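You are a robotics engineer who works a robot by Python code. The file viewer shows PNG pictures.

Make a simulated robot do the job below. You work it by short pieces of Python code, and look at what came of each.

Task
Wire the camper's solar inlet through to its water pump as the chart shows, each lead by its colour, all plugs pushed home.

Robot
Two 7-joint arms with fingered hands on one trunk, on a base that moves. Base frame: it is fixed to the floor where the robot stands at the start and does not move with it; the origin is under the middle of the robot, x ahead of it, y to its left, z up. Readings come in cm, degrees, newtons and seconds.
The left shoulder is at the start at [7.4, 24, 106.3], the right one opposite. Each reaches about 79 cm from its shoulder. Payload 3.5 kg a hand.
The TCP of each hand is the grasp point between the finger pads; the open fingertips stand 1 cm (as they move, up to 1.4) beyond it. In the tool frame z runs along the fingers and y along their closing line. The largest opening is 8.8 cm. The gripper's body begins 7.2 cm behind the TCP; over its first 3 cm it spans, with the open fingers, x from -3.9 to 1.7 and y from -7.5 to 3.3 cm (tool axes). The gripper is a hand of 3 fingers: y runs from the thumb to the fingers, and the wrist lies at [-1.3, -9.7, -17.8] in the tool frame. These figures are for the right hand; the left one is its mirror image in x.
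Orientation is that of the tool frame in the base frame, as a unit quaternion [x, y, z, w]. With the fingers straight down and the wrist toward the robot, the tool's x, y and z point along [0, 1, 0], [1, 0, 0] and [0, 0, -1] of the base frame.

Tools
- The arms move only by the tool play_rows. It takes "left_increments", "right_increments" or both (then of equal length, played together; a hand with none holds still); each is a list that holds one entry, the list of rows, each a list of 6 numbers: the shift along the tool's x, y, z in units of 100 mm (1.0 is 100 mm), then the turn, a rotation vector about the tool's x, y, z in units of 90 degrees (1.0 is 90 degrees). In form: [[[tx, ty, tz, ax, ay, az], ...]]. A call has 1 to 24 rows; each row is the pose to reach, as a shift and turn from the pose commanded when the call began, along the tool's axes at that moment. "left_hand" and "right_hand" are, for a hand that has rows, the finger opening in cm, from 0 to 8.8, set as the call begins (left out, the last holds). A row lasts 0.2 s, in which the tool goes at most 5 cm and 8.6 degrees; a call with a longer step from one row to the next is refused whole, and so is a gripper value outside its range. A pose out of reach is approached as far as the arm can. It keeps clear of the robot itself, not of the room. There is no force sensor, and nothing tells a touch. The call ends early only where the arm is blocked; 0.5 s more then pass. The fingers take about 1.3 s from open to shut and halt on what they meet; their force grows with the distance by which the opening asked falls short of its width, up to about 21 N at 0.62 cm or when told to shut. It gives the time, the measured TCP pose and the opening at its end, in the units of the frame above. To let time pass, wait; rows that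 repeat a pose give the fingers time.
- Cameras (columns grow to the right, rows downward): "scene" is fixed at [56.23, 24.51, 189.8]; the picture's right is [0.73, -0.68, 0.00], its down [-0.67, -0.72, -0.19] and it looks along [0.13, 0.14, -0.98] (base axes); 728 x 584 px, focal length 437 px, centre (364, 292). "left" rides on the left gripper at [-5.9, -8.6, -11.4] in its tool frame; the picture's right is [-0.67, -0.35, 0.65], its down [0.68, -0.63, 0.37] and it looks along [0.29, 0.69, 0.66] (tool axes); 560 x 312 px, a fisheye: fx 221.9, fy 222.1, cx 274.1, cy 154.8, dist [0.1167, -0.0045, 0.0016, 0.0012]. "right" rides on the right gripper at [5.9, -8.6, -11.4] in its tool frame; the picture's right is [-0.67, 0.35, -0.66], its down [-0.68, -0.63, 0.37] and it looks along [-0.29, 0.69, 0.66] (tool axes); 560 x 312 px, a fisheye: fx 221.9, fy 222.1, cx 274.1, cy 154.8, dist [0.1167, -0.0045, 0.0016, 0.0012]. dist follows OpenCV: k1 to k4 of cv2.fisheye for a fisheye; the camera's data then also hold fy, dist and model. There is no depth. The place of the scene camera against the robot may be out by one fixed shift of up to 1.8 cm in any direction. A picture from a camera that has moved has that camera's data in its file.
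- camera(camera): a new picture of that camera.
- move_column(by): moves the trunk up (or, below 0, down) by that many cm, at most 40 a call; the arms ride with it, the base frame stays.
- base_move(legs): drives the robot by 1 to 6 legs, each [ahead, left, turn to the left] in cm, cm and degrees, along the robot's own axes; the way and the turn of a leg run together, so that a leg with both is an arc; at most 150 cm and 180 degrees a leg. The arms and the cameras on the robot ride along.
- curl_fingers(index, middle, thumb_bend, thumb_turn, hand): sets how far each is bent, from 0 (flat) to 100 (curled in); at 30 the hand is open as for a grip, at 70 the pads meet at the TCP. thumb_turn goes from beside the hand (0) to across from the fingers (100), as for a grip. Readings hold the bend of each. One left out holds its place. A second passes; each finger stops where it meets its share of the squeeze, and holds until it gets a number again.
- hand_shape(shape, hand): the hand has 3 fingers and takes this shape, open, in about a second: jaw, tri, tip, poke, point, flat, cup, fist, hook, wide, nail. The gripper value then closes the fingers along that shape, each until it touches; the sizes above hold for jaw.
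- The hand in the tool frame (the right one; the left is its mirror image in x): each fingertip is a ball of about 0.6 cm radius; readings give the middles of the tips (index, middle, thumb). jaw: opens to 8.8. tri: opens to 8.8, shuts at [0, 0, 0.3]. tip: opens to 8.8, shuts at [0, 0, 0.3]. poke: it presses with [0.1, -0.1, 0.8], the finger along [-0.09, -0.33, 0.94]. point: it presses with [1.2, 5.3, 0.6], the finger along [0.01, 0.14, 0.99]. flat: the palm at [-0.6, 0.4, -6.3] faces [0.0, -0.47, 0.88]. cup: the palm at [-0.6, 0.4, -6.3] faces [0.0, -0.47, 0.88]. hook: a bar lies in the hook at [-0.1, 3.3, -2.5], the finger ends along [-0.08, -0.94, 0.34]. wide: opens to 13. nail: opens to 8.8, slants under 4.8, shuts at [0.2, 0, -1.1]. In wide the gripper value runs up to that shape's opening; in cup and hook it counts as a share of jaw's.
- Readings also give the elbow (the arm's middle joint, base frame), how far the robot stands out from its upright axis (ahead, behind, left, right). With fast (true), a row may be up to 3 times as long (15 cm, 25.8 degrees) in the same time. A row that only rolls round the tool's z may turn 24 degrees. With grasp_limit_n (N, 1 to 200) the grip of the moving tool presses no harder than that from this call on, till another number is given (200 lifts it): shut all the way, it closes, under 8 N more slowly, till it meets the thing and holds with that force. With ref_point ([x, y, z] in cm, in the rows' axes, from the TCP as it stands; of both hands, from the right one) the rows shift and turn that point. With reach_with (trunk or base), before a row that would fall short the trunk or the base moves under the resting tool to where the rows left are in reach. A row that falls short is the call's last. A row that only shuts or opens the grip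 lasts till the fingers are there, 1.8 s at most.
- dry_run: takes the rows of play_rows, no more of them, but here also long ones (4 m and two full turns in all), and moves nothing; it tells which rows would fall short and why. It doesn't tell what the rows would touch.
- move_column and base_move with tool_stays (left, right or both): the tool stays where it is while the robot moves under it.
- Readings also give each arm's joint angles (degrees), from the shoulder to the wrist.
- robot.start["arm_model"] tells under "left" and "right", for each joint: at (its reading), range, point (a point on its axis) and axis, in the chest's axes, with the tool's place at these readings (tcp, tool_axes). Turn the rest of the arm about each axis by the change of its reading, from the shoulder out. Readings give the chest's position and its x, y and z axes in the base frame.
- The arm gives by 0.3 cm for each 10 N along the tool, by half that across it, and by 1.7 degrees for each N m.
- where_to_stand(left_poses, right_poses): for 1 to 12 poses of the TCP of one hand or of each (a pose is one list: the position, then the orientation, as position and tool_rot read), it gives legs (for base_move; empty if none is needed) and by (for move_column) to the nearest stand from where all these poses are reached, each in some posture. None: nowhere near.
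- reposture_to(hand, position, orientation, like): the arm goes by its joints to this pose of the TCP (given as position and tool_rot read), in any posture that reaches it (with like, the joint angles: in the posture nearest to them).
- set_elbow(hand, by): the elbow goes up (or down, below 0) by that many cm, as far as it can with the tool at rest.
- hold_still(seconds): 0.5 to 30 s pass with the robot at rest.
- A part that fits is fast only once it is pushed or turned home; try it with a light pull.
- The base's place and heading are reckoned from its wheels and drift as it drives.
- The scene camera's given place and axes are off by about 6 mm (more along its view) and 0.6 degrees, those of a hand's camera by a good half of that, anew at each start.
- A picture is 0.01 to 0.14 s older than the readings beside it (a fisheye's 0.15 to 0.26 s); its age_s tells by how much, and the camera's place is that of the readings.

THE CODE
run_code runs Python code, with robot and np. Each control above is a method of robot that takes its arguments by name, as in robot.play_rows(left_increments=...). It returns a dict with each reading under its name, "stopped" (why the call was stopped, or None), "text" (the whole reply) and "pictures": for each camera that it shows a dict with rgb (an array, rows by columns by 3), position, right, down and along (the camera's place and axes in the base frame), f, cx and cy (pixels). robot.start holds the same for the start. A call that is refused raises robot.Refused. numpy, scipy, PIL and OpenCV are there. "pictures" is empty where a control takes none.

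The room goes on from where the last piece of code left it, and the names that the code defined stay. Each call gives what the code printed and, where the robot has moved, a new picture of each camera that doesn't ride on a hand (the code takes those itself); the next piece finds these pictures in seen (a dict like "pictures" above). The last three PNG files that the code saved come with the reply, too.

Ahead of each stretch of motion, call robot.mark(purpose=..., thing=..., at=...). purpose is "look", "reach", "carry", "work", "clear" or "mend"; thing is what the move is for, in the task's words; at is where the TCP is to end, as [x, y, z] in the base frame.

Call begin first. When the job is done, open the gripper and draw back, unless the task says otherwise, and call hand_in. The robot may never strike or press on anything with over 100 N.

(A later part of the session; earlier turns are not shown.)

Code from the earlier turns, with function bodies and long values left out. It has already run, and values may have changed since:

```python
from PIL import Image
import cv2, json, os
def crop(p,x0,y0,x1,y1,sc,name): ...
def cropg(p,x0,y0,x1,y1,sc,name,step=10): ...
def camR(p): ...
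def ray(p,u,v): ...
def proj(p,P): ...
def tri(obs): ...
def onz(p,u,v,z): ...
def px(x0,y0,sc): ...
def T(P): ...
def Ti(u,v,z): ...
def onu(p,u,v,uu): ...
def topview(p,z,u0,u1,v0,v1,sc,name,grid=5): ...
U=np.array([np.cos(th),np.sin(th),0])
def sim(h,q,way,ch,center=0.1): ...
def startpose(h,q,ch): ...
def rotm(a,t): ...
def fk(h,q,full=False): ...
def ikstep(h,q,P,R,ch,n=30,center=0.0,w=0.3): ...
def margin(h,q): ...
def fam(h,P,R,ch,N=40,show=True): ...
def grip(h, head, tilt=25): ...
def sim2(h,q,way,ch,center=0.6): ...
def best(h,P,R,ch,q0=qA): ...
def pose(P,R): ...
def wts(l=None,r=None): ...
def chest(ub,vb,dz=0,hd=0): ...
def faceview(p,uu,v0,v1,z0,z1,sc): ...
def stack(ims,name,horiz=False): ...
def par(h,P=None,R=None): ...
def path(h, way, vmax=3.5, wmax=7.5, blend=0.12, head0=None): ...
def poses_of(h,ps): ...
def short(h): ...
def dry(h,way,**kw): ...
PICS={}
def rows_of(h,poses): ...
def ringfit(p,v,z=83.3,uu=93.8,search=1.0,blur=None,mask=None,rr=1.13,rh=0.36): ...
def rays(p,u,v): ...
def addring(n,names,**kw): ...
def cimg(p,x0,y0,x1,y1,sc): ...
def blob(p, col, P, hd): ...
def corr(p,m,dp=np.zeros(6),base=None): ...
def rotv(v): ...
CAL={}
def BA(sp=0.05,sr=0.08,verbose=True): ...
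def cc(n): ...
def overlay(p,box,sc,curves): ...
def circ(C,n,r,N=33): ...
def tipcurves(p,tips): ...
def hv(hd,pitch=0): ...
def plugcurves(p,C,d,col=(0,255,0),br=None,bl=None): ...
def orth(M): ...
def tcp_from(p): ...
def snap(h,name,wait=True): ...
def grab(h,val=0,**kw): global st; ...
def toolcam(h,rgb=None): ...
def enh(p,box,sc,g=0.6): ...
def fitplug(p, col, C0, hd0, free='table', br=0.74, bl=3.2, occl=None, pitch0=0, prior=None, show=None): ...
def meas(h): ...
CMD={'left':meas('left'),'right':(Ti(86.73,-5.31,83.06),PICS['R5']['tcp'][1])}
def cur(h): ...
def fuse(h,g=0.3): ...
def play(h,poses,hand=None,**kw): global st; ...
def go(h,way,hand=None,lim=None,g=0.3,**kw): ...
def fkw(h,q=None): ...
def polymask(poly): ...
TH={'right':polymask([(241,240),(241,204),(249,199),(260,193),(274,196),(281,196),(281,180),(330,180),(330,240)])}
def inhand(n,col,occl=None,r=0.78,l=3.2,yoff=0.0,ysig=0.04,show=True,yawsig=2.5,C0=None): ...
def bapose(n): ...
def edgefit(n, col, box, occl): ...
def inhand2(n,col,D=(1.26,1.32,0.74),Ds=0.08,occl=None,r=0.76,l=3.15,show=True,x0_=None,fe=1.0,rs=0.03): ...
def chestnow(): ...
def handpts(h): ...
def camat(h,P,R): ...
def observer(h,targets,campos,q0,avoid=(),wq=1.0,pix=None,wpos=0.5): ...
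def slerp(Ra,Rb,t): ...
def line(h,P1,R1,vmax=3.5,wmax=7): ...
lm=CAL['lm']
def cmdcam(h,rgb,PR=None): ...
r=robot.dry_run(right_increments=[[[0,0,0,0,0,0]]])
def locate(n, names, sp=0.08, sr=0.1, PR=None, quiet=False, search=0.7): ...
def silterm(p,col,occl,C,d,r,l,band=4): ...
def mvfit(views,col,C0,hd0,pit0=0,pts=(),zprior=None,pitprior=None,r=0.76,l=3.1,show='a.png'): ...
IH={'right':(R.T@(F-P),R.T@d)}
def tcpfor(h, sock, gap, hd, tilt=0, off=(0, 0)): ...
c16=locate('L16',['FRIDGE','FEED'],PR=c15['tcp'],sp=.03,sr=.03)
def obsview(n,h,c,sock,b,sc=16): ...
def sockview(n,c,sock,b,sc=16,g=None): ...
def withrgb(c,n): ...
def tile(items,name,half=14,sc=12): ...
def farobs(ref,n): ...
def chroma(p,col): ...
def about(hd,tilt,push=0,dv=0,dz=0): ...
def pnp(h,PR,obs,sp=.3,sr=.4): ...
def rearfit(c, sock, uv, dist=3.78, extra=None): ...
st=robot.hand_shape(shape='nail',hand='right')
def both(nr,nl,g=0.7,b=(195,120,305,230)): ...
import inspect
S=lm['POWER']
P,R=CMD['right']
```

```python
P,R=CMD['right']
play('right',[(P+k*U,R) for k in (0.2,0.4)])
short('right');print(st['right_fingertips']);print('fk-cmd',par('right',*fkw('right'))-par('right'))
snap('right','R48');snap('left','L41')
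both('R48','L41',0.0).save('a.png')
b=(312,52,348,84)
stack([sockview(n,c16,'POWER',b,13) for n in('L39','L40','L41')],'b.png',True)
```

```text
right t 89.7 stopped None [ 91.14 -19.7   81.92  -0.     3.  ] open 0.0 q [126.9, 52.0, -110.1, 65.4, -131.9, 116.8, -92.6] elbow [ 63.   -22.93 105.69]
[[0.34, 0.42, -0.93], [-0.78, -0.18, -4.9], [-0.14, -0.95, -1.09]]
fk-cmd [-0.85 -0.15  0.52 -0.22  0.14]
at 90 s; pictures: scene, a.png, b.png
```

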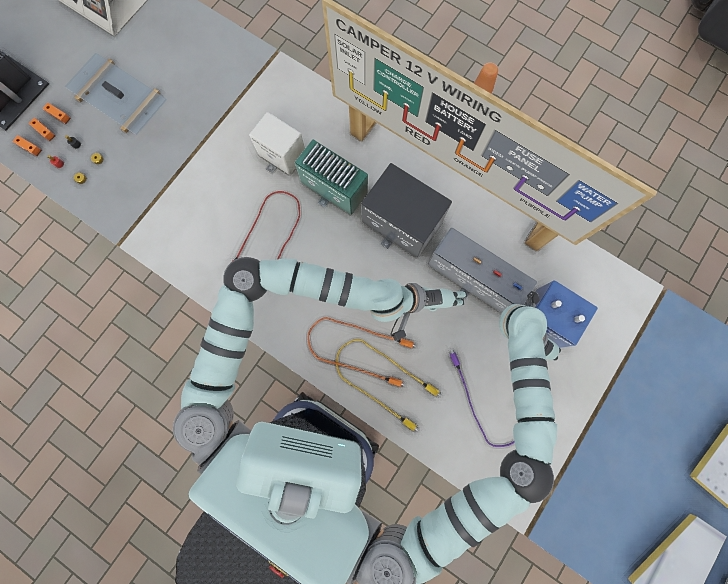

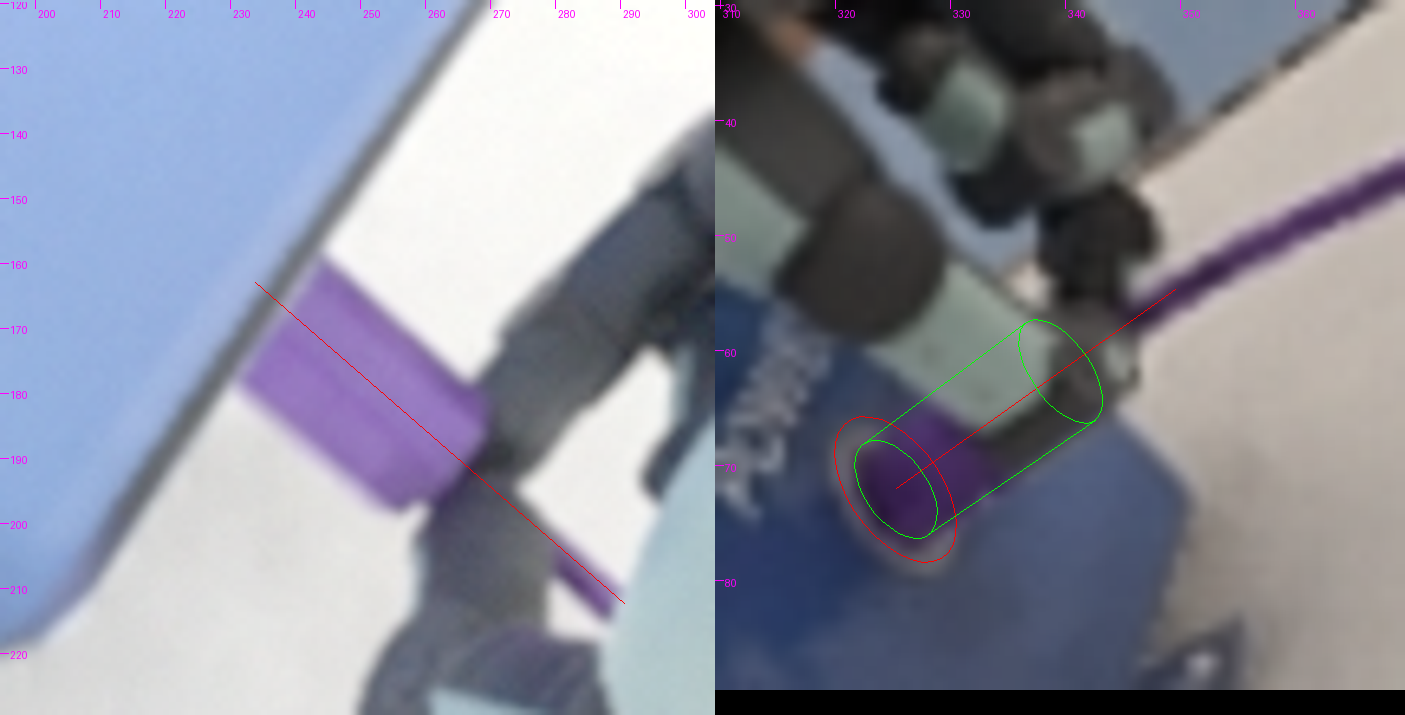

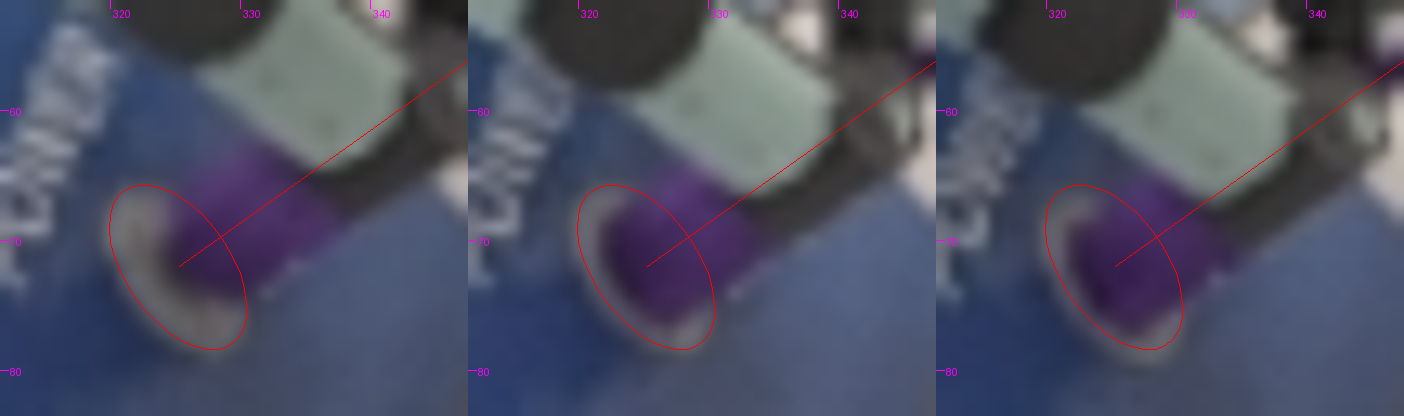

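```python
P,R=CMD['right']
robot.mark(purpose='work',thing='light pull on the purple plug in POWER',at=list(map(float,P-1.1*U)))
play('right',[(P-k*U,R) for k in (0.4,0.8,1.0,1.1)])
short('right');print(st['right_fingertips']);print('fk-cmd',par('right',*fkw('right'))-par('right'))
snap('right','R49');snap('left','L42')
both('R49','L42',0.0).save('a.png')
b=(312,52,348,84)
stack([sockview(n,c16,'POWER',b,13) for n in('L39','L41','L42')],'b.png',True)
```

```text
right t 91.0 stopped None [ 90.04 -19.7   81.92  -0.     3.  ] open 0.0 q [127.8, 53.5, -110.3, 68.5, -132.2, 117.2, -91.4] elbow [ 62.69 -23.52 106.21]
[[0.34, 0.42, -0.93], [-0.78, -0.18, -4.9], [0.12, -0.84, -1.07]]
fk-cmd [ 0.02 -0.05  0.53 -0.04  0.11]
at 91 s; pictures: scene, a.png, b.png
```

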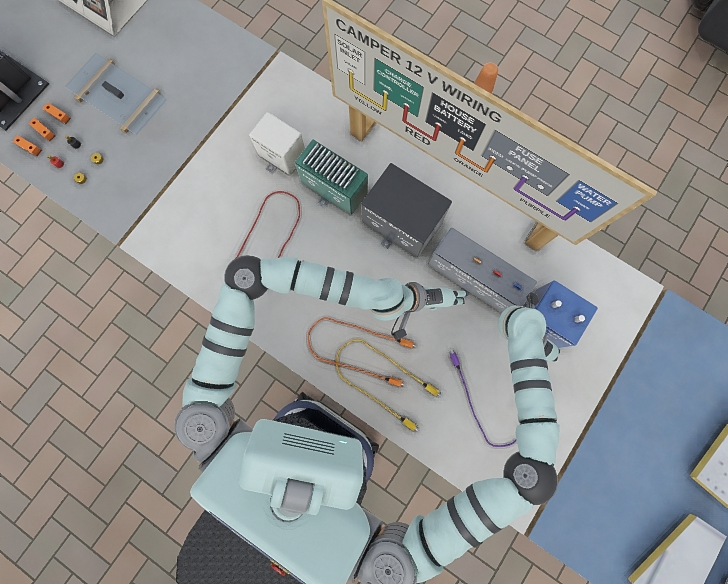

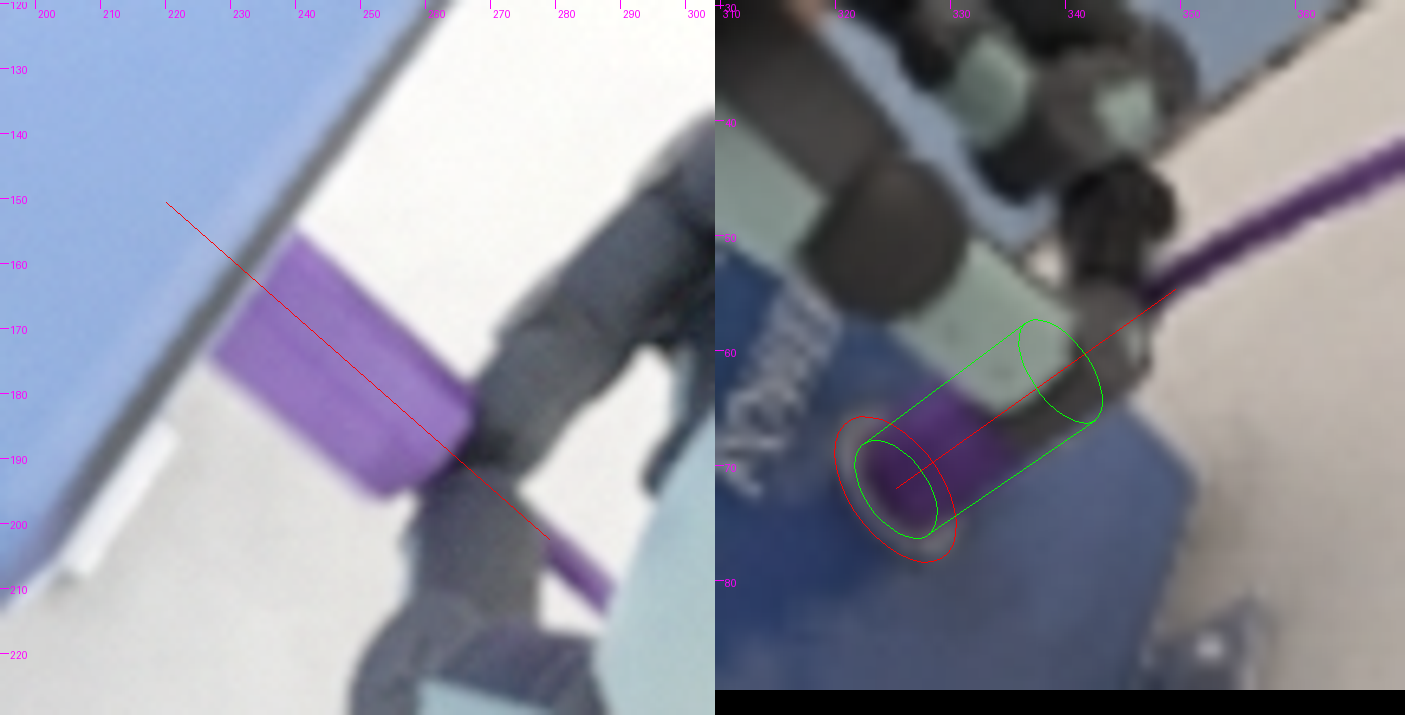

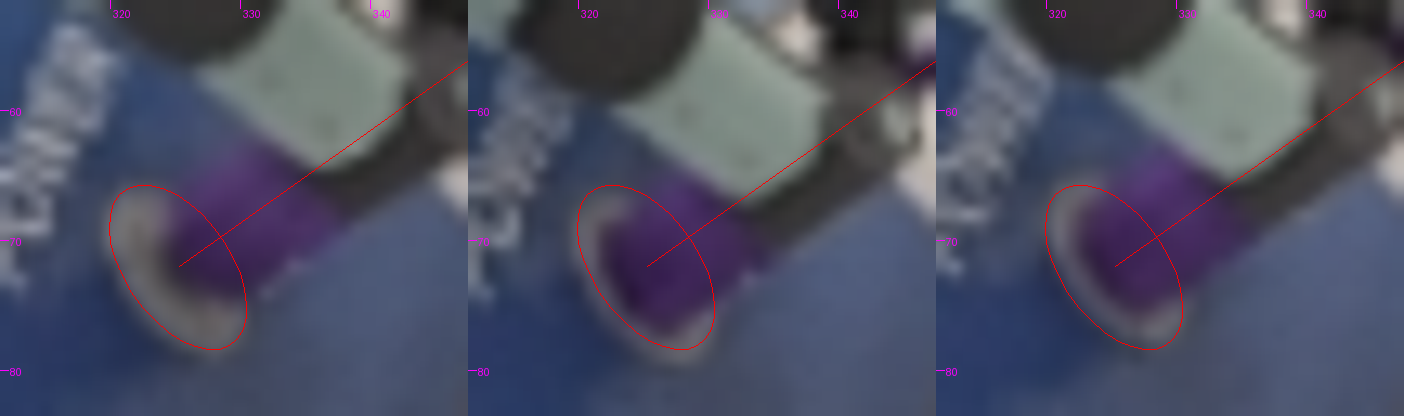

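```python
def gray(n): return PICS[n]['rgb'].astype(np.float32).mean(2)
def shift(a,b,box):
    x0,y0,x1,y1=box;A=gray(a)[y0:y1,x0:x1];B=gray(b)[y0:y1,x0:x1]
    w=np.eye(2,3,dtype=np.float32);cc_,w=cv2.findTransformECC(A,B,w,cv2.MOTION_TRANSLATION,(3,100,1e-5),None,3);return w[:,2].round(2)
for n in('L40','L41','L42'): print(n,shift('L39',n,(280,105,330,160)),shift('L39',n,(290,50,318,85)))
b=(316,60,340,82)
ims=[]
for n in('L39','L40','L41','L42'):
    c=dict(c16);c['rgb']=PICS[n]['rgb'];ims.append(overlay(enh(c,b,1),b,15,[(circ(S,U,1.11),(255,0,0)),(circ(S,U,.75),(0,255,0))]))
stack(ims,'a.png',True)
b=(195,130,285,215)
stack([overlay(enh(PICS[n],b,1),b,4,[]) for n in('R46','R47','R48','R49')],'b.png',True)
```

```text
L40 [-0.26 -0.11] [-0.16  0.18]
L41 [-0.03  0.54] [-0.02  0.9 ]
L42 [ 0.37 -1.03] [ 0.36 -0.73]
at 91 s; pictures: a.png, b.png
```

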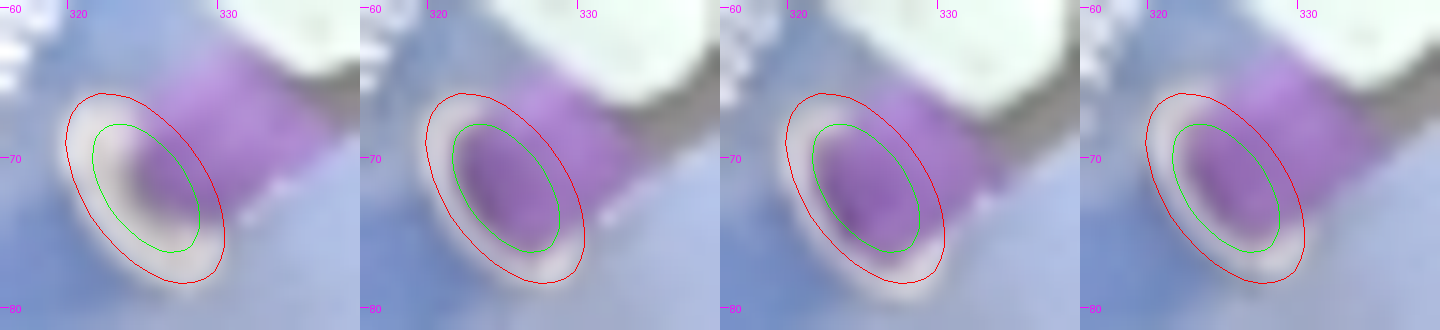

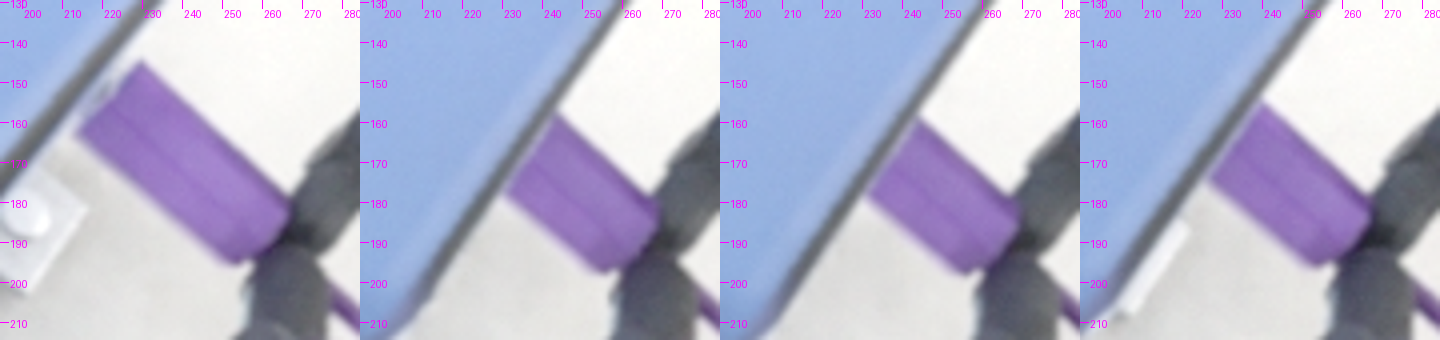

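```python
print(T(c16['position']))
cL=locate('L42',['FEED','FRIDGE'],PR=c16['tcp'],sp=0.03,sr=0.2)
print(T(cL['position']))
q=onz(cL,(465,115),79.0) if True else None
print(T(q))
r=fitplug(cL,'purple',q,62,br=.76,bl=3.1,show='a.png');print(r)
topview(seen['scene'],78.6,52,100,-42,30,16,'b.png')
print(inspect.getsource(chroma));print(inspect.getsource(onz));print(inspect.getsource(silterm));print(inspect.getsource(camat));print(CAL,IH)
```

```text
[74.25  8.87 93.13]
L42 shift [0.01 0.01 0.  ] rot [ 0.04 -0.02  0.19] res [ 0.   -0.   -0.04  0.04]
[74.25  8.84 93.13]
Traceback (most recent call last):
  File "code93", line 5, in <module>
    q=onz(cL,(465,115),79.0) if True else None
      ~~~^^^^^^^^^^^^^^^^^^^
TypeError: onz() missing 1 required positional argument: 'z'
at 91 s; pictures: none, as the robot has not moved
```

```python
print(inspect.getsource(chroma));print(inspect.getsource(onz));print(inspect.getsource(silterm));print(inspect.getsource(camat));print(CAL,IH)
q=onz(cL,465,115,79.0)
print(T(q))
r=fitplug(cL,'purple',q,62,br=.76,bl=3.1,show='a.png');print(r)
topview(seen['scene'],78.6,52,100,-42,30,16,'b.png')
```

```text
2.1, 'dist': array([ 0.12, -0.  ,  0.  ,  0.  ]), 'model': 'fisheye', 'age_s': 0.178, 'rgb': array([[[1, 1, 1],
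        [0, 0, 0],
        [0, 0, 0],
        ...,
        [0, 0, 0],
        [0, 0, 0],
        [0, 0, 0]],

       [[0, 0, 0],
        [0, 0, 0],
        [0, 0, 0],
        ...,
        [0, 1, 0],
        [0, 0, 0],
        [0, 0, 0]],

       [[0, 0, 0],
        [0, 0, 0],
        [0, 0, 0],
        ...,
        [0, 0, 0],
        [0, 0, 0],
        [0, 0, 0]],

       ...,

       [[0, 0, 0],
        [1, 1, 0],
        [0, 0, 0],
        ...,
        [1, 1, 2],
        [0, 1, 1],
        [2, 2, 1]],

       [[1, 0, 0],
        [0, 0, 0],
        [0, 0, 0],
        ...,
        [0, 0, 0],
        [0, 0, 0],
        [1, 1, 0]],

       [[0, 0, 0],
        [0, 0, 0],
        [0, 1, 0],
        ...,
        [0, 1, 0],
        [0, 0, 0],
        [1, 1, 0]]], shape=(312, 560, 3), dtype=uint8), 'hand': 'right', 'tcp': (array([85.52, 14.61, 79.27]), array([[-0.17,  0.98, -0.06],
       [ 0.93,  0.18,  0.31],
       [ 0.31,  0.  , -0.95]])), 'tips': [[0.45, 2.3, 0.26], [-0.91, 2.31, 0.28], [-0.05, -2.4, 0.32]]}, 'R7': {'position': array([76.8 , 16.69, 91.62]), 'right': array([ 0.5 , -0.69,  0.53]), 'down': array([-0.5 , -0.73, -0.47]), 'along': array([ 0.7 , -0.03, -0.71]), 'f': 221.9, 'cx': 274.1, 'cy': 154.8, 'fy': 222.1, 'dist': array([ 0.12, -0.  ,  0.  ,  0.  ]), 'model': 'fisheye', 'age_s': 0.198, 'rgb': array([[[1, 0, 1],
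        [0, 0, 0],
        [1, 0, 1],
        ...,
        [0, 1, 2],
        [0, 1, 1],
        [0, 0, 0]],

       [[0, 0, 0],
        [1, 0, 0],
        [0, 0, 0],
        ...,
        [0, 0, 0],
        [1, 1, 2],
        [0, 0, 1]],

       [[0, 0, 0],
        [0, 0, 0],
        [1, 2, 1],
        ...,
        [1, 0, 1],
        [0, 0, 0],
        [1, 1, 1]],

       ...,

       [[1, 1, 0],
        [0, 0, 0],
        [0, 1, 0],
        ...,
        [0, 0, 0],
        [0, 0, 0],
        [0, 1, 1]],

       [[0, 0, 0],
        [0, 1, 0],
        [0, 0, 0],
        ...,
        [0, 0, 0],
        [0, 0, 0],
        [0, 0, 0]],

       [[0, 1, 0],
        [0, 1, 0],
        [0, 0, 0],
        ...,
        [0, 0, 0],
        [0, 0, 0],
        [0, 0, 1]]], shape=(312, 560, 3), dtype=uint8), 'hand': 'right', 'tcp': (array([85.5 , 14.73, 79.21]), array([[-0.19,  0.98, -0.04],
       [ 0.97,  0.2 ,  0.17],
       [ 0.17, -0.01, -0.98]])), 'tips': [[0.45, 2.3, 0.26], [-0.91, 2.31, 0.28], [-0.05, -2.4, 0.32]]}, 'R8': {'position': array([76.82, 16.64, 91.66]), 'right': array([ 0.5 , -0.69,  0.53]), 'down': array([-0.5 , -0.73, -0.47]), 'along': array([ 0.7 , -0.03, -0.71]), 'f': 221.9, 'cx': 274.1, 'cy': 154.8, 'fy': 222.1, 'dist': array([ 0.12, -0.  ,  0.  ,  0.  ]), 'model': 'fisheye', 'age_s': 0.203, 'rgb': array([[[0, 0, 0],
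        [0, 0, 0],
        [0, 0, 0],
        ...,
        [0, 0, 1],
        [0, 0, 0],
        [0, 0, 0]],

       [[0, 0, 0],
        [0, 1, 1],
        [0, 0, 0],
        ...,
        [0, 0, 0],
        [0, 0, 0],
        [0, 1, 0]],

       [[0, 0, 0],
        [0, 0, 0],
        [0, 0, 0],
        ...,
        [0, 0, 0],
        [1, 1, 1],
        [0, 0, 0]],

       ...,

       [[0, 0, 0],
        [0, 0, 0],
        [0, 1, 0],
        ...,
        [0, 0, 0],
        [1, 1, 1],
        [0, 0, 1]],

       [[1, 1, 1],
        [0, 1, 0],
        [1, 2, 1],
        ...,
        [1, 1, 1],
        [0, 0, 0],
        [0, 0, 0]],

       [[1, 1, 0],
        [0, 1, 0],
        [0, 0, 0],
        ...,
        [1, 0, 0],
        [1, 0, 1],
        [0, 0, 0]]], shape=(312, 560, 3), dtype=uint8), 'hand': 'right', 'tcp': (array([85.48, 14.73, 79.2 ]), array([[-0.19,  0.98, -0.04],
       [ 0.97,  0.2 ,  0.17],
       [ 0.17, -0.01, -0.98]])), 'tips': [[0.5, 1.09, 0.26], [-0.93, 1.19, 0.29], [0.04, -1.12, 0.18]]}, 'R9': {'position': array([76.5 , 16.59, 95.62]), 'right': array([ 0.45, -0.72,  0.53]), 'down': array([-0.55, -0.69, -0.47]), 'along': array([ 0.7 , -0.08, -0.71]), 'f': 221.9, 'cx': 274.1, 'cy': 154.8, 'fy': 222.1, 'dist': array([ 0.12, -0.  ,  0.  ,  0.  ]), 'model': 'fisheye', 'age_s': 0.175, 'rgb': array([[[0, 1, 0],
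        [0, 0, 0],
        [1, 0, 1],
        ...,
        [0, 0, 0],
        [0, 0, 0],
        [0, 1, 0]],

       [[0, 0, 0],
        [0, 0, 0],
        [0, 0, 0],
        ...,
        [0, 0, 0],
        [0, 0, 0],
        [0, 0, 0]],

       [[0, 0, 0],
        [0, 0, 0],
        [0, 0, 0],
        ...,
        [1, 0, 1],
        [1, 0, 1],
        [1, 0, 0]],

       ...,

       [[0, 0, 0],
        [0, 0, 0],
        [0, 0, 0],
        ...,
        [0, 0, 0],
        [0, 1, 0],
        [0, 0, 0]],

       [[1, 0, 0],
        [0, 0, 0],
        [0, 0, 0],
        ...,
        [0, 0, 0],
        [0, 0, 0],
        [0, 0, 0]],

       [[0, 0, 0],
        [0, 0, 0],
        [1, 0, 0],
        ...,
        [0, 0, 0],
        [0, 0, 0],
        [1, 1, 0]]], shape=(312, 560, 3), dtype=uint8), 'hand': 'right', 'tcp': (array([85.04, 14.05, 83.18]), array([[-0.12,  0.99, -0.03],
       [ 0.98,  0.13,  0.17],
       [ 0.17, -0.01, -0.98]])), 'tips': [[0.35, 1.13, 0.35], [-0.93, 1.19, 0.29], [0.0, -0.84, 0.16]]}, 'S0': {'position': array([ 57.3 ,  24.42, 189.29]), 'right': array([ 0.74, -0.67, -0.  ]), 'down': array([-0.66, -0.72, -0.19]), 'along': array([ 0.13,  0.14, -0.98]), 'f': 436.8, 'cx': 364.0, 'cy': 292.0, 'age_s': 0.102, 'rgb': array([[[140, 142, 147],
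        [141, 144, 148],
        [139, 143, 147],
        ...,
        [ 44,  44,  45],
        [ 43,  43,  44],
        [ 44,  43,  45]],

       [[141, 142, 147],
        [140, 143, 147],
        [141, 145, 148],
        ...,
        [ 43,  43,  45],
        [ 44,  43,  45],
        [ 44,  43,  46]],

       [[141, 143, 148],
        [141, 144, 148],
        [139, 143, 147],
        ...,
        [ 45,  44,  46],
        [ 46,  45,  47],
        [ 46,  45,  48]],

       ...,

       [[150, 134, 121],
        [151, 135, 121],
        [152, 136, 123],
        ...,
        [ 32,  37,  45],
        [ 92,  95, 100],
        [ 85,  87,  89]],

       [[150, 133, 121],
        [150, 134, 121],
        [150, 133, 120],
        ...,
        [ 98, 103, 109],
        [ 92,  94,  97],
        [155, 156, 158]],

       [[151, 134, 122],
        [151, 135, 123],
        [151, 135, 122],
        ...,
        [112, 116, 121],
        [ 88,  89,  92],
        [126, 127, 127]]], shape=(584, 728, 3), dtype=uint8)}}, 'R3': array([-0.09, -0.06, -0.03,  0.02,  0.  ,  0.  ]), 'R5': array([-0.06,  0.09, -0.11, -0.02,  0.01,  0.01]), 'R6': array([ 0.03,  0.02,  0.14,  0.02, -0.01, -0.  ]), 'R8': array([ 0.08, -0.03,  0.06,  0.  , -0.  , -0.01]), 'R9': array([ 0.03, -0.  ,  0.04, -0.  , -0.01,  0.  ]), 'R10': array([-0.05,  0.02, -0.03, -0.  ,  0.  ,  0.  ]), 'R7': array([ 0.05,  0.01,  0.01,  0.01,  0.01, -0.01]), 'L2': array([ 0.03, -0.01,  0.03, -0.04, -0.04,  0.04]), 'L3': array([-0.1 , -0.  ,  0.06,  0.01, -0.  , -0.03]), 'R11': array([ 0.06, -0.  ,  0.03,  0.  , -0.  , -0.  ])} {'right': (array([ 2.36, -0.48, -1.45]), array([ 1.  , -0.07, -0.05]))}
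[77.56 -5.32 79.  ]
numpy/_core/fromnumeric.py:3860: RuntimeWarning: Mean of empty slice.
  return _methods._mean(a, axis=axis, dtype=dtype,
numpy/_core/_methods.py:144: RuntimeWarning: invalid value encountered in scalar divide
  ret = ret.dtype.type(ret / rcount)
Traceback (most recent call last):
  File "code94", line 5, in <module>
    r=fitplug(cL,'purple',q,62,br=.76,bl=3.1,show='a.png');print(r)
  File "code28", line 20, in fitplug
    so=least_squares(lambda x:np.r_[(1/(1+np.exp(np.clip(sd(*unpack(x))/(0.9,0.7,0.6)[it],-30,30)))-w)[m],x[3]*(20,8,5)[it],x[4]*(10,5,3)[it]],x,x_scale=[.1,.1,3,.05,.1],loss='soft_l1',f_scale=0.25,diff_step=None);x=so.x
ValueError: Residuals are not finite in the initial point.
at 91 s; pictures: none, as the robot has not moved
```

```python
src=inspect.getsource(fitplug).replace('cw[cw<np.percentile(cw,60)]','cw[cw<=np.percentile(cw,60)]');exec(src)
q=onz(cL,465,115,79.0)
r=fitplug(cL,'purple',q,62,br=.76,bl=3.1,show='a.png');print(r)
topview(seen['scene'],78.6,52,100,-42,30,16,'b.png')
```

```text
(array([77.46, -5.28, 79.  ]), np.float64(55.47845127117787), np.float64(0.7664515687770626), np.float64(2.9673034363929696))
at 91 s; pictures: a.png, b.png
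```

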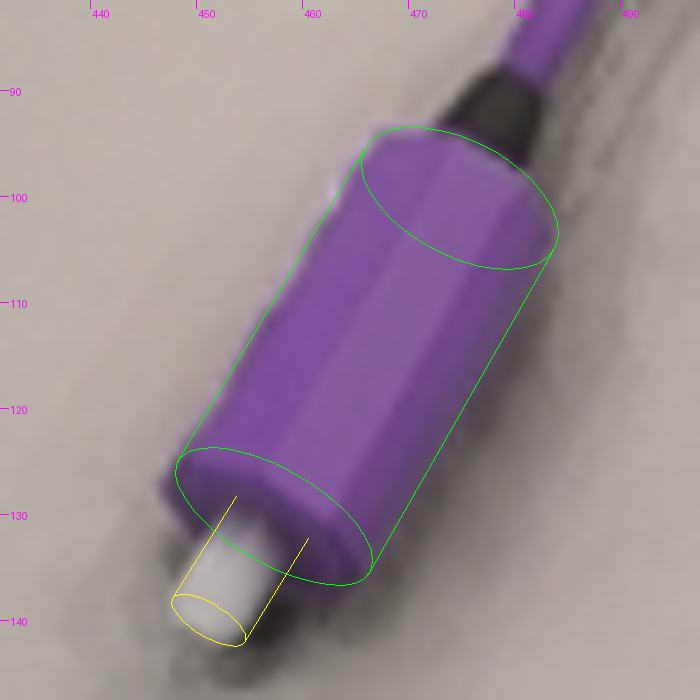

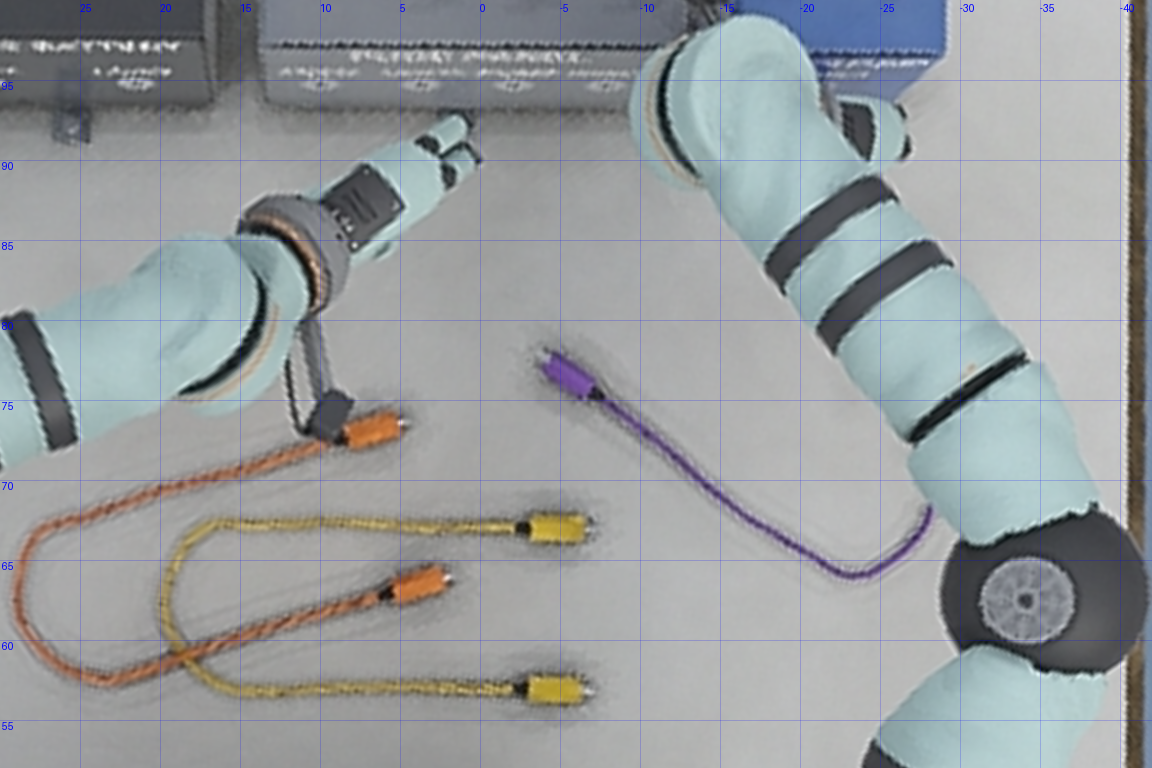

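```python
Sp=lm['PUMP'];Rg=grip('right',0,0)
av=[(Ti(90.5,-1.6,82)+Rg@p,7) for p in handpts('right')]+[(Ti(84,-1.6,82)+Rg@p,7) for p in handpts('right')]+[(Ti(76.9,-6.1,78)+grip('right',56,0)@p,7) for p in handpts('right')]
qL=st['left_joint angles']
for cp_ in [(82,26,92),(78,28,93),(80,32,92),(76,24,92)]:
    print(cp_);o=observer('left',[Sp,Sp-8*U,lm['FEED']],Ti(*cp_),qL,av,wq=1.0)
```

```text
(82, 26, 92)
cost 11.6
q [ 122.   74.  -92.  110. -150.   22. -159.] tcp [88.59 18.37 92.8 ] cam [74.41 25.14 92.57] uv [[343.0, 87.0], [353.0, 36.0], [365.0, 149.0]] minz 90.4 maxu 89.9 elbow [ 57.13  52.38 105.63] wrist [ 73.8   29.4  101.24] 
  axes [[0.6, 0.37, 0.71], [0.16, -0.93, 0.34], [0.79, -0.09, -0.61]]
(78, 28, 93)
cost 0.9
q [  74.   68.  -49.  101.  -83.   29. -133.] tcp [84.2  18.62 84.09] cam [77.42 27.87 94.83] uv [[354.0, 135.0], [388.0, 174.0], [299.0, 128.0]] minz 83.4 maxu 89.5 elbow [55.26 55.46 89.9 ] wrist [76.78 36.43 90.36] 
  axes [[-0.05, 0.38, -0.93], [0.99, -0.1, -0.09], [-0.13, -0.92, -0.37]]
(80, 32, 92)
cost 11.6
q [ 134.   74. -109.  111. -152.   17. -163.] tcp [88.44 20.88 91.15] cam [74.7  28.53 91.38] uv [[299.0, 81.0], [295.0, 32.0], [328.0, 128.0]] minz 89.4 maxu 89.5 elbow [ 55.9   51.96 108.87] wrist [ 73.56  30.82 100.71] 
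  axes [[0.55, 0.16, 0.82], [0.08, -0.99, 0.14], [0.83, -0.01, -0.55]]
(76, 24, 92)
cost 1.5
q [ 107.   74.  -81.  108. -127.   29. -141.] tcp [86.91 20.32 85.74] cam [73.28 23.7  92.82] uv [[349.0, 77.0], [397.0, 55.0], [311.0, 134.0]] minz 83.5 maxu 89.6 elbow [ 57.03  54.03 100.97] wrist [75.14 32.01 97.43] 
  axes [[0.61, 0.79, -0.06], [0.73, -0.53, 0.43], [0.31, -0.31, -0.9]]
at 91 s; pictures: none, as the robot has not moved
```

```python
def play2(pl,pr,lh=None,rh=None,**kw):
    # both arms together; the shorter list is padded with its last pose
    global st
    n=max(len(pl),len(pr));pl=list(pl)+[pl[-1]]*(n-len(pl));pr=list(pr)+[pr[-1]]*(n-len(pr));k=int(np.ceil(n/24))
    for i,ix in enumerate(np.array_split(np.arange(n),k)):
        a={'left_increments':rows_of('left',[pl[j] for j in ix]),'right_increments':rows_of('right',[pr[j] for j in ix])}
        if i==0 and lh is not None:a['left_hand']=lh
        if i==0 and rh is not None:a['right_hand']=rh
        st=robot.play_rows(**a,**kw)
        if st['stopped']:
            print(st['text']);CMD['left']=meas('left');CMD['right']=meas('right');break
        CMD['left']=pl[ix[-1]];CMD['right']=pr[ix[-1]]
    short('left');short('right')
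def pickpose(h,C,hd,z,back=1.02,side=-0.25):
    # TCP for the nail pinch on a plug with centre C (table frame) and pin heading hd
    Rg=grip(h,hd,0);P=Ti(C[0],C[1],z)-back*hv(hd)-side*Rg[:,1];return (*T(P),hd,0)
qo,Po,Ro=o
pl=line('left',Po,Ro,vmax=2.5)
w=pickpose('right',(77.5,-5.2),57,81.2);print(w)
P,R=CMD['right']
way=[(89.9,-19.7,82.2,0,3),(89.2,-19.6,85.5,0,2),(83,-14,86.5,25,0),(w[0],w[1],84.5,57,0),w]
pr=[(P,R)]*2+poses_of('right',path('right',way,vmax=2.8,wmax=7,blend=0.06))
print(len(pl),len(pr))
print(robot.dry_run(left_increments=rows_of('left',pl))['text'])
print(robot.dry_run(right_increments=rows_of('right',pr))['text'])
print(np.array([par('right',*p) for p in pr]).round(1))
```

```text
(np.float64(77.15413582627104), np.float64(-6.191603738058089), np.float64(81.2), 57, 0)
9 15
every row is in reach
left fingertips at the last pose, as now bent (base frame): [[81.8, 38.4, 86.4], [82.3, 39.7, 86.4], [78.0, 40.5, 84.5]]
every row is in reach
right fingertips at the last pose, as now bent (base frame): [[76.9, 11.9, 82.4], [76.0, 11.2, 86.3], [75.6, 12.2, 82.5]]
[[ 90.  -19.7  81.9  -0.    3. ]
 [ 90.  -19.7  81.9  -0.    3. ]
 [ 89.7 -19.7  82.9   0.    2.8]
 [ 89.3 -19.6  85.    0.    2.2]
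 [ 87.9 -18.4  85.7   5.2   1.6]
 [ 86.3 -17.   86.   11.7   1.1]
 [ 84.7 -15.5  86.2  18.2   0.5]
 [ 83.1 -14.1  86.5  24.7   0. ]
 [ 81.9 -12.5  86.1  31.2   0. ]
 [ 80.7 -10.9  85.7  37.8   0. ]
 [ 79.5  -9.3  85.3  44.3   0. ]
 [ 78.3  -7.7  84.9  50.9   0. ]
 [ 77.2  -6.2  84.3  57.    0. ]
 [ 77.2  -6.2  82.2  57.    0. ]
 [ 77.2  -6.2  81.2  57.    0. ]]
at 91 s; pictures: scene
```

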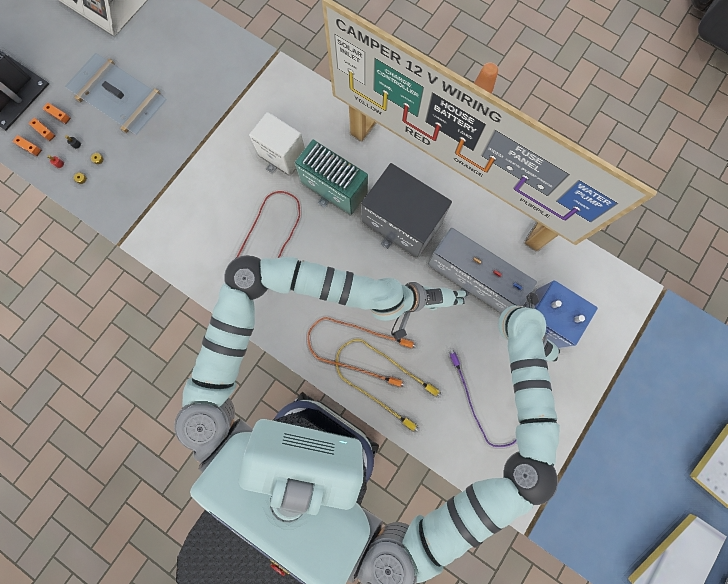

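```python
robot.mark(purpose='reach',thing='second plug of the purple lead',at=list(map(float,Ti(*w[:3]))))
play2(pl,pr,rh=2.7)
fuse('right');fuse('left')
snap('right','R50');snap('left','L43')
stack([Image.fromarray(PICS['R50']['rgb']).resize((1120,624),Image.LANCZOS),Image.fromarray(PICS['L43']['rgb']).resize((1120,624),Image.LANCZOS)],'b.png',False)
print(st['right_fingertips'])
```

```text
left t 94.9 stopped None [  86.91   20.32   85.74 -127.92    3.57] open 3.37 q [110.9, 74.5, -85.4, 107.7, -127.4, 26.5, -138.1] elbow [ 56.69  54.21 102.22]
right t 94.9 stopped None [77.15 -6.19 81.2  57.    0.  ] open 2.84 q [133.2, 63.8, -103.7, 120.7, -139.8, 102.7, -92.8] elbow [ 59.24 -27.44 109.28]
   meas-cmd [-0.09  0.13  0.22] rot [-0.06  0.23  0.11]
   meas-cmd [ 0.07  0.11 -0.01] rot [ 0.08 -0.2  -0.24]
[[0.05, 1.98, -1.12], [-0.87, -0.31, -3.99], [0.09, -1.98, -1.12]]
at 95 s; pictures: scene, b.png
```

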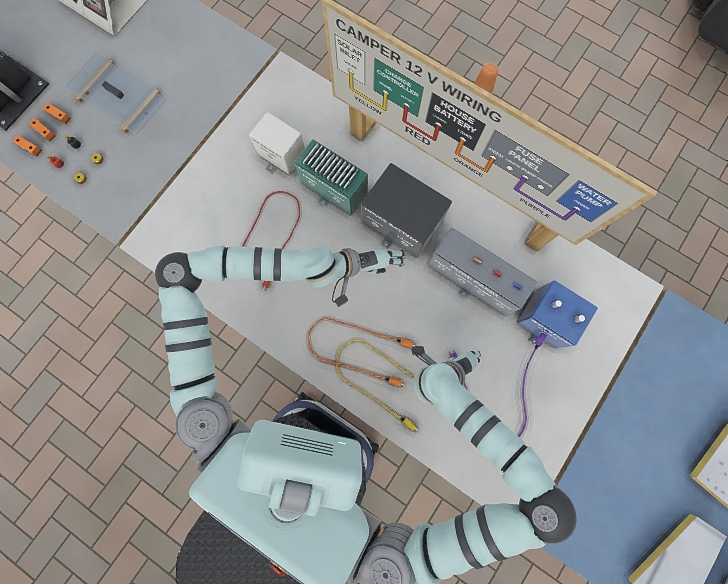

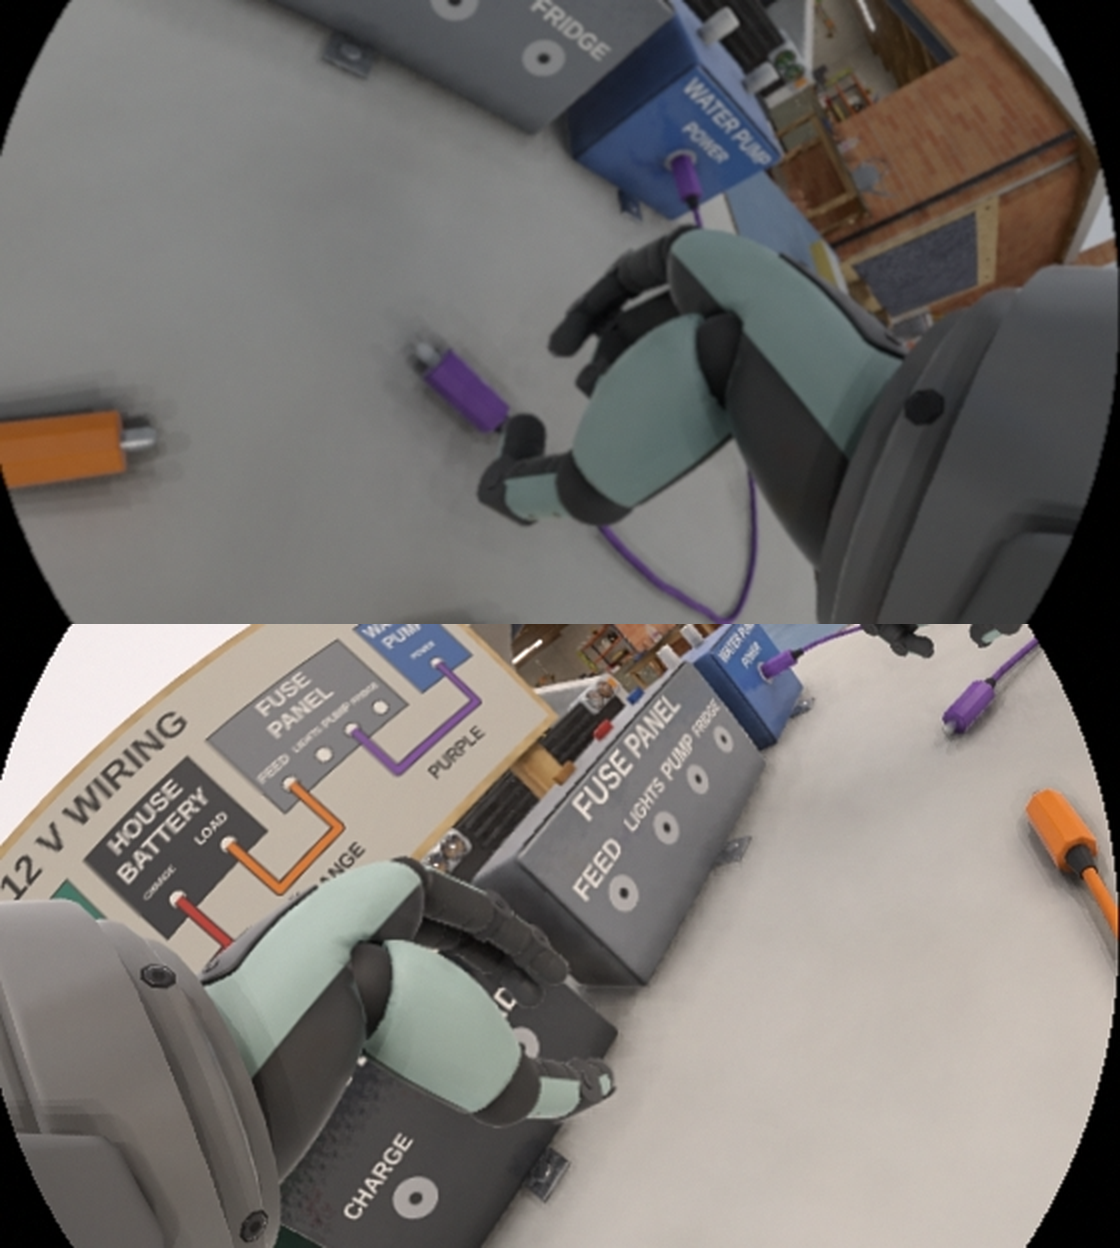

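```python
cL=locate('L43',['CHARGE','FEED','LIGHTS','PUMP','FRIDGE'])
cR=locate('R50',['FRIDGE'],PR=CMD['right'])
F,d=mvfit([(cL,None),(cR,None)],'purple',lm['POWER']-1.53*U,0,0,show='a.png')
print('POWER front - socket',T(F-lm['POWER']))
r=fitplug(cR,'purple',Ti(77.5,-5.2,79),57,br=.76,bl=3.1,show='b.png');print(r)
r=fitplug(cmdcam('right',PICS['R50']['rgb']),'purple',Ti(77.5,-5.2,79),57,br=.76,bl=3.1);print(r)
F,d=mvfit([(cL,None),(cR,None)],'purple',Ti(77.5,-5.2,79),57,0,show='c.png')
```

```text
L43 shift [-0.05  0.03 -0.01] rot [-0.    0.    0.01] res [-0.03  0.01  0.08 -0.03  0.    0.09 -0.02 -0.02 -0.03 -0.04]
R50 shift [0.02 0.01 0.04] rot [ 0.   -0.02  0.  ] res [ 0.01 -0.02]
C [ 92.63 -19.06  83.16] hd,pitch [-9.53 -3.4 ] r,l [0.68 3.1 ] front [ 94.15 -19.32  83.07] tip [ 95.06 -19.47  83.01]
POWER front - socket [-0.12  0.05 -0.  ]
(array([77.56, -5.28, 79.  ]), np.float64(54.90247040067691), np.float64(0.7375976822129738), np.float64(2.962118098171178))
(array([77.52, -5.26, 79.  ]), np.float64(54.90364832466846), np.float64(0.7352836393305918), np.float64(2.9527205134856884))
C [77.62 -5.38 78.81] hd,pitch [54.38 -0.83] r,l [0.75 3.07] front [78.51 -4.13 78.78] tip [79.05 -3.39 78.77]
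at 95 s; pictures: a.png, b.png, c.png
```

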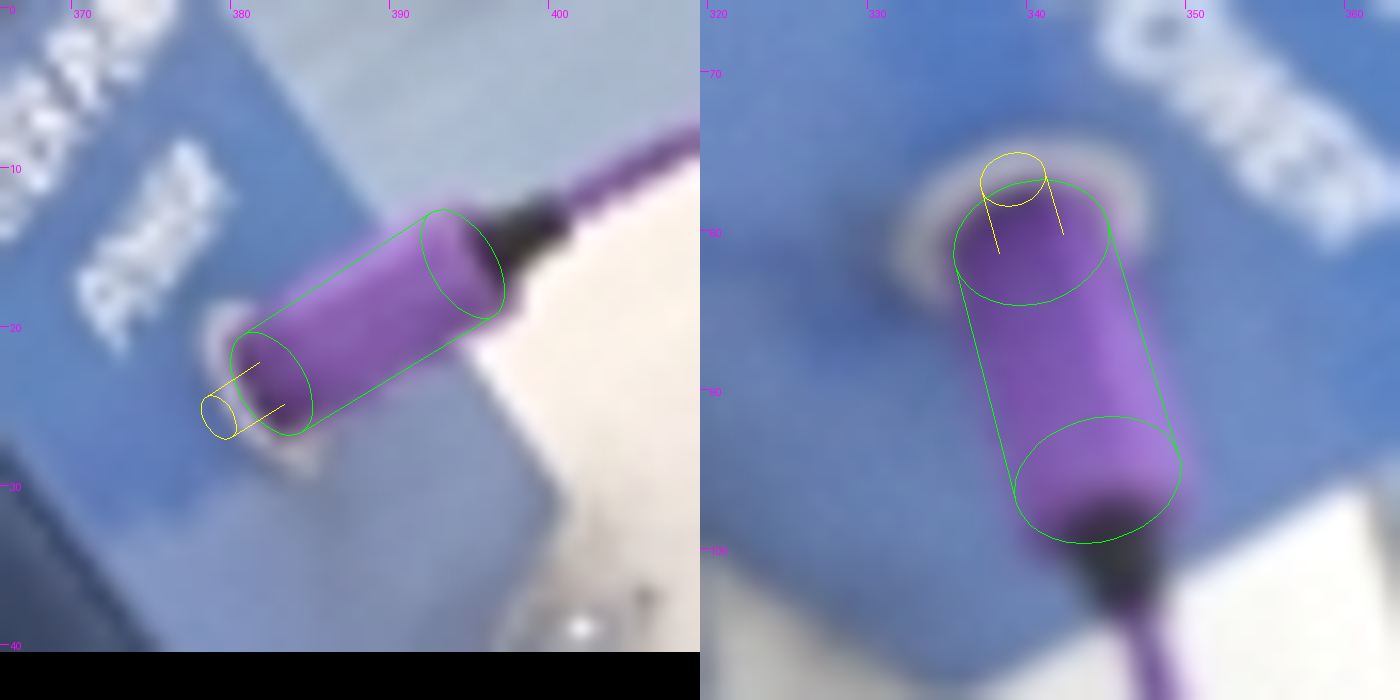

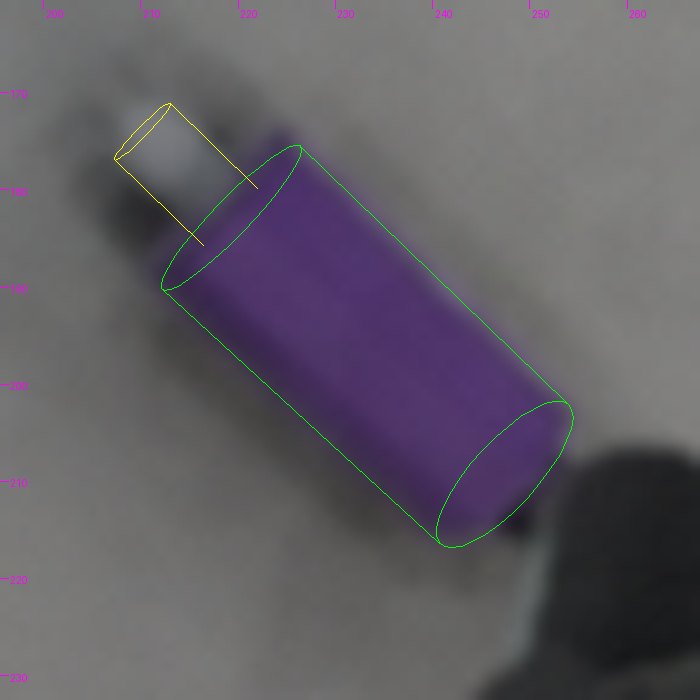

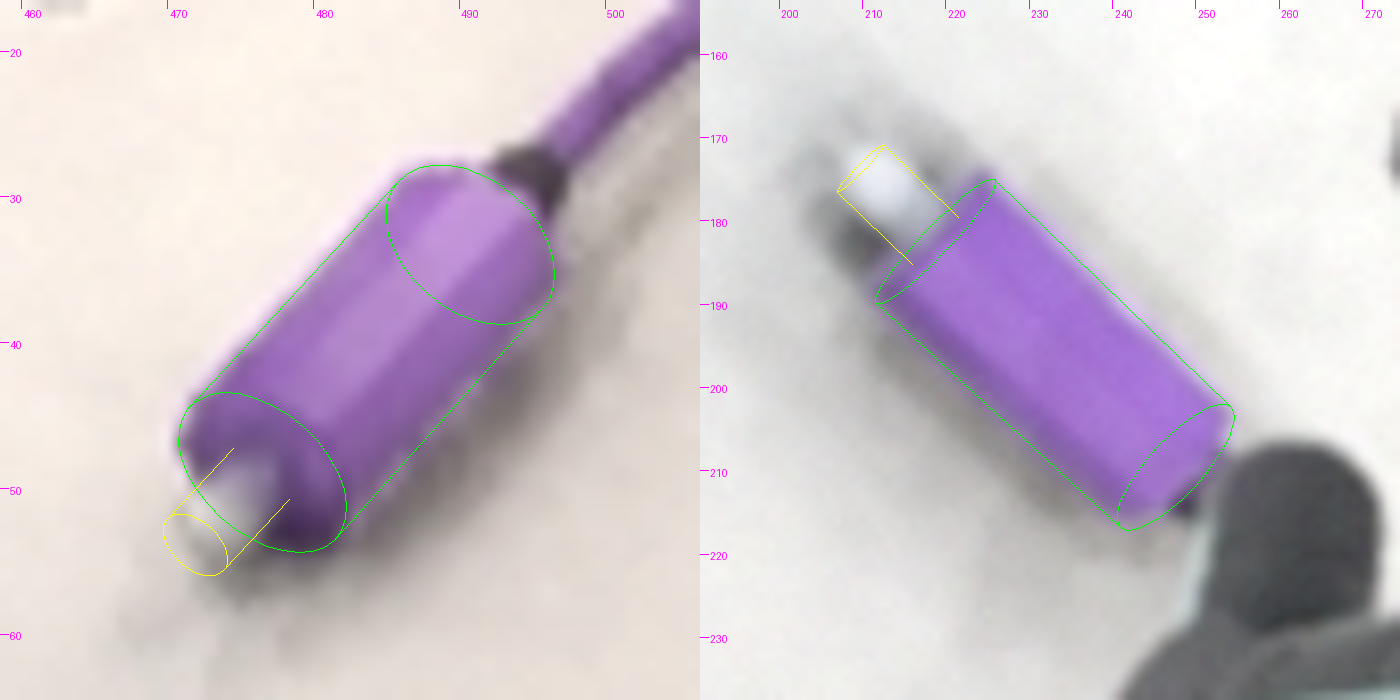

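```python
def seat(c,sock,g=0,e=18):
    S_=lm[sock];q=proj(c,S_-1.6*U).astype(int);e=int(max(e,np.linalg.norm(proj(c,S_)-proj(c,S_-3*U))*0.9));b=(max(q[0]-e,0),max(q[1]-e,0),min(q[0]+e,560),min(q[1]+e,312))
    return overlay(enh(c,b,1,.85),b,350/e,[(np.array([S_-5*U,S_]),(255,0,0)),(circ(S_,U,1.11),(255,0,0))]+plugcurves(c,S_-(g+1.53)*U,U,br=.75,bl=3.06)[:4])
stack([seat(cL,'POWER'),seat(cR,'POWER')],'a.png',True)
```

```text
at 95 s; pictures: a.png
```

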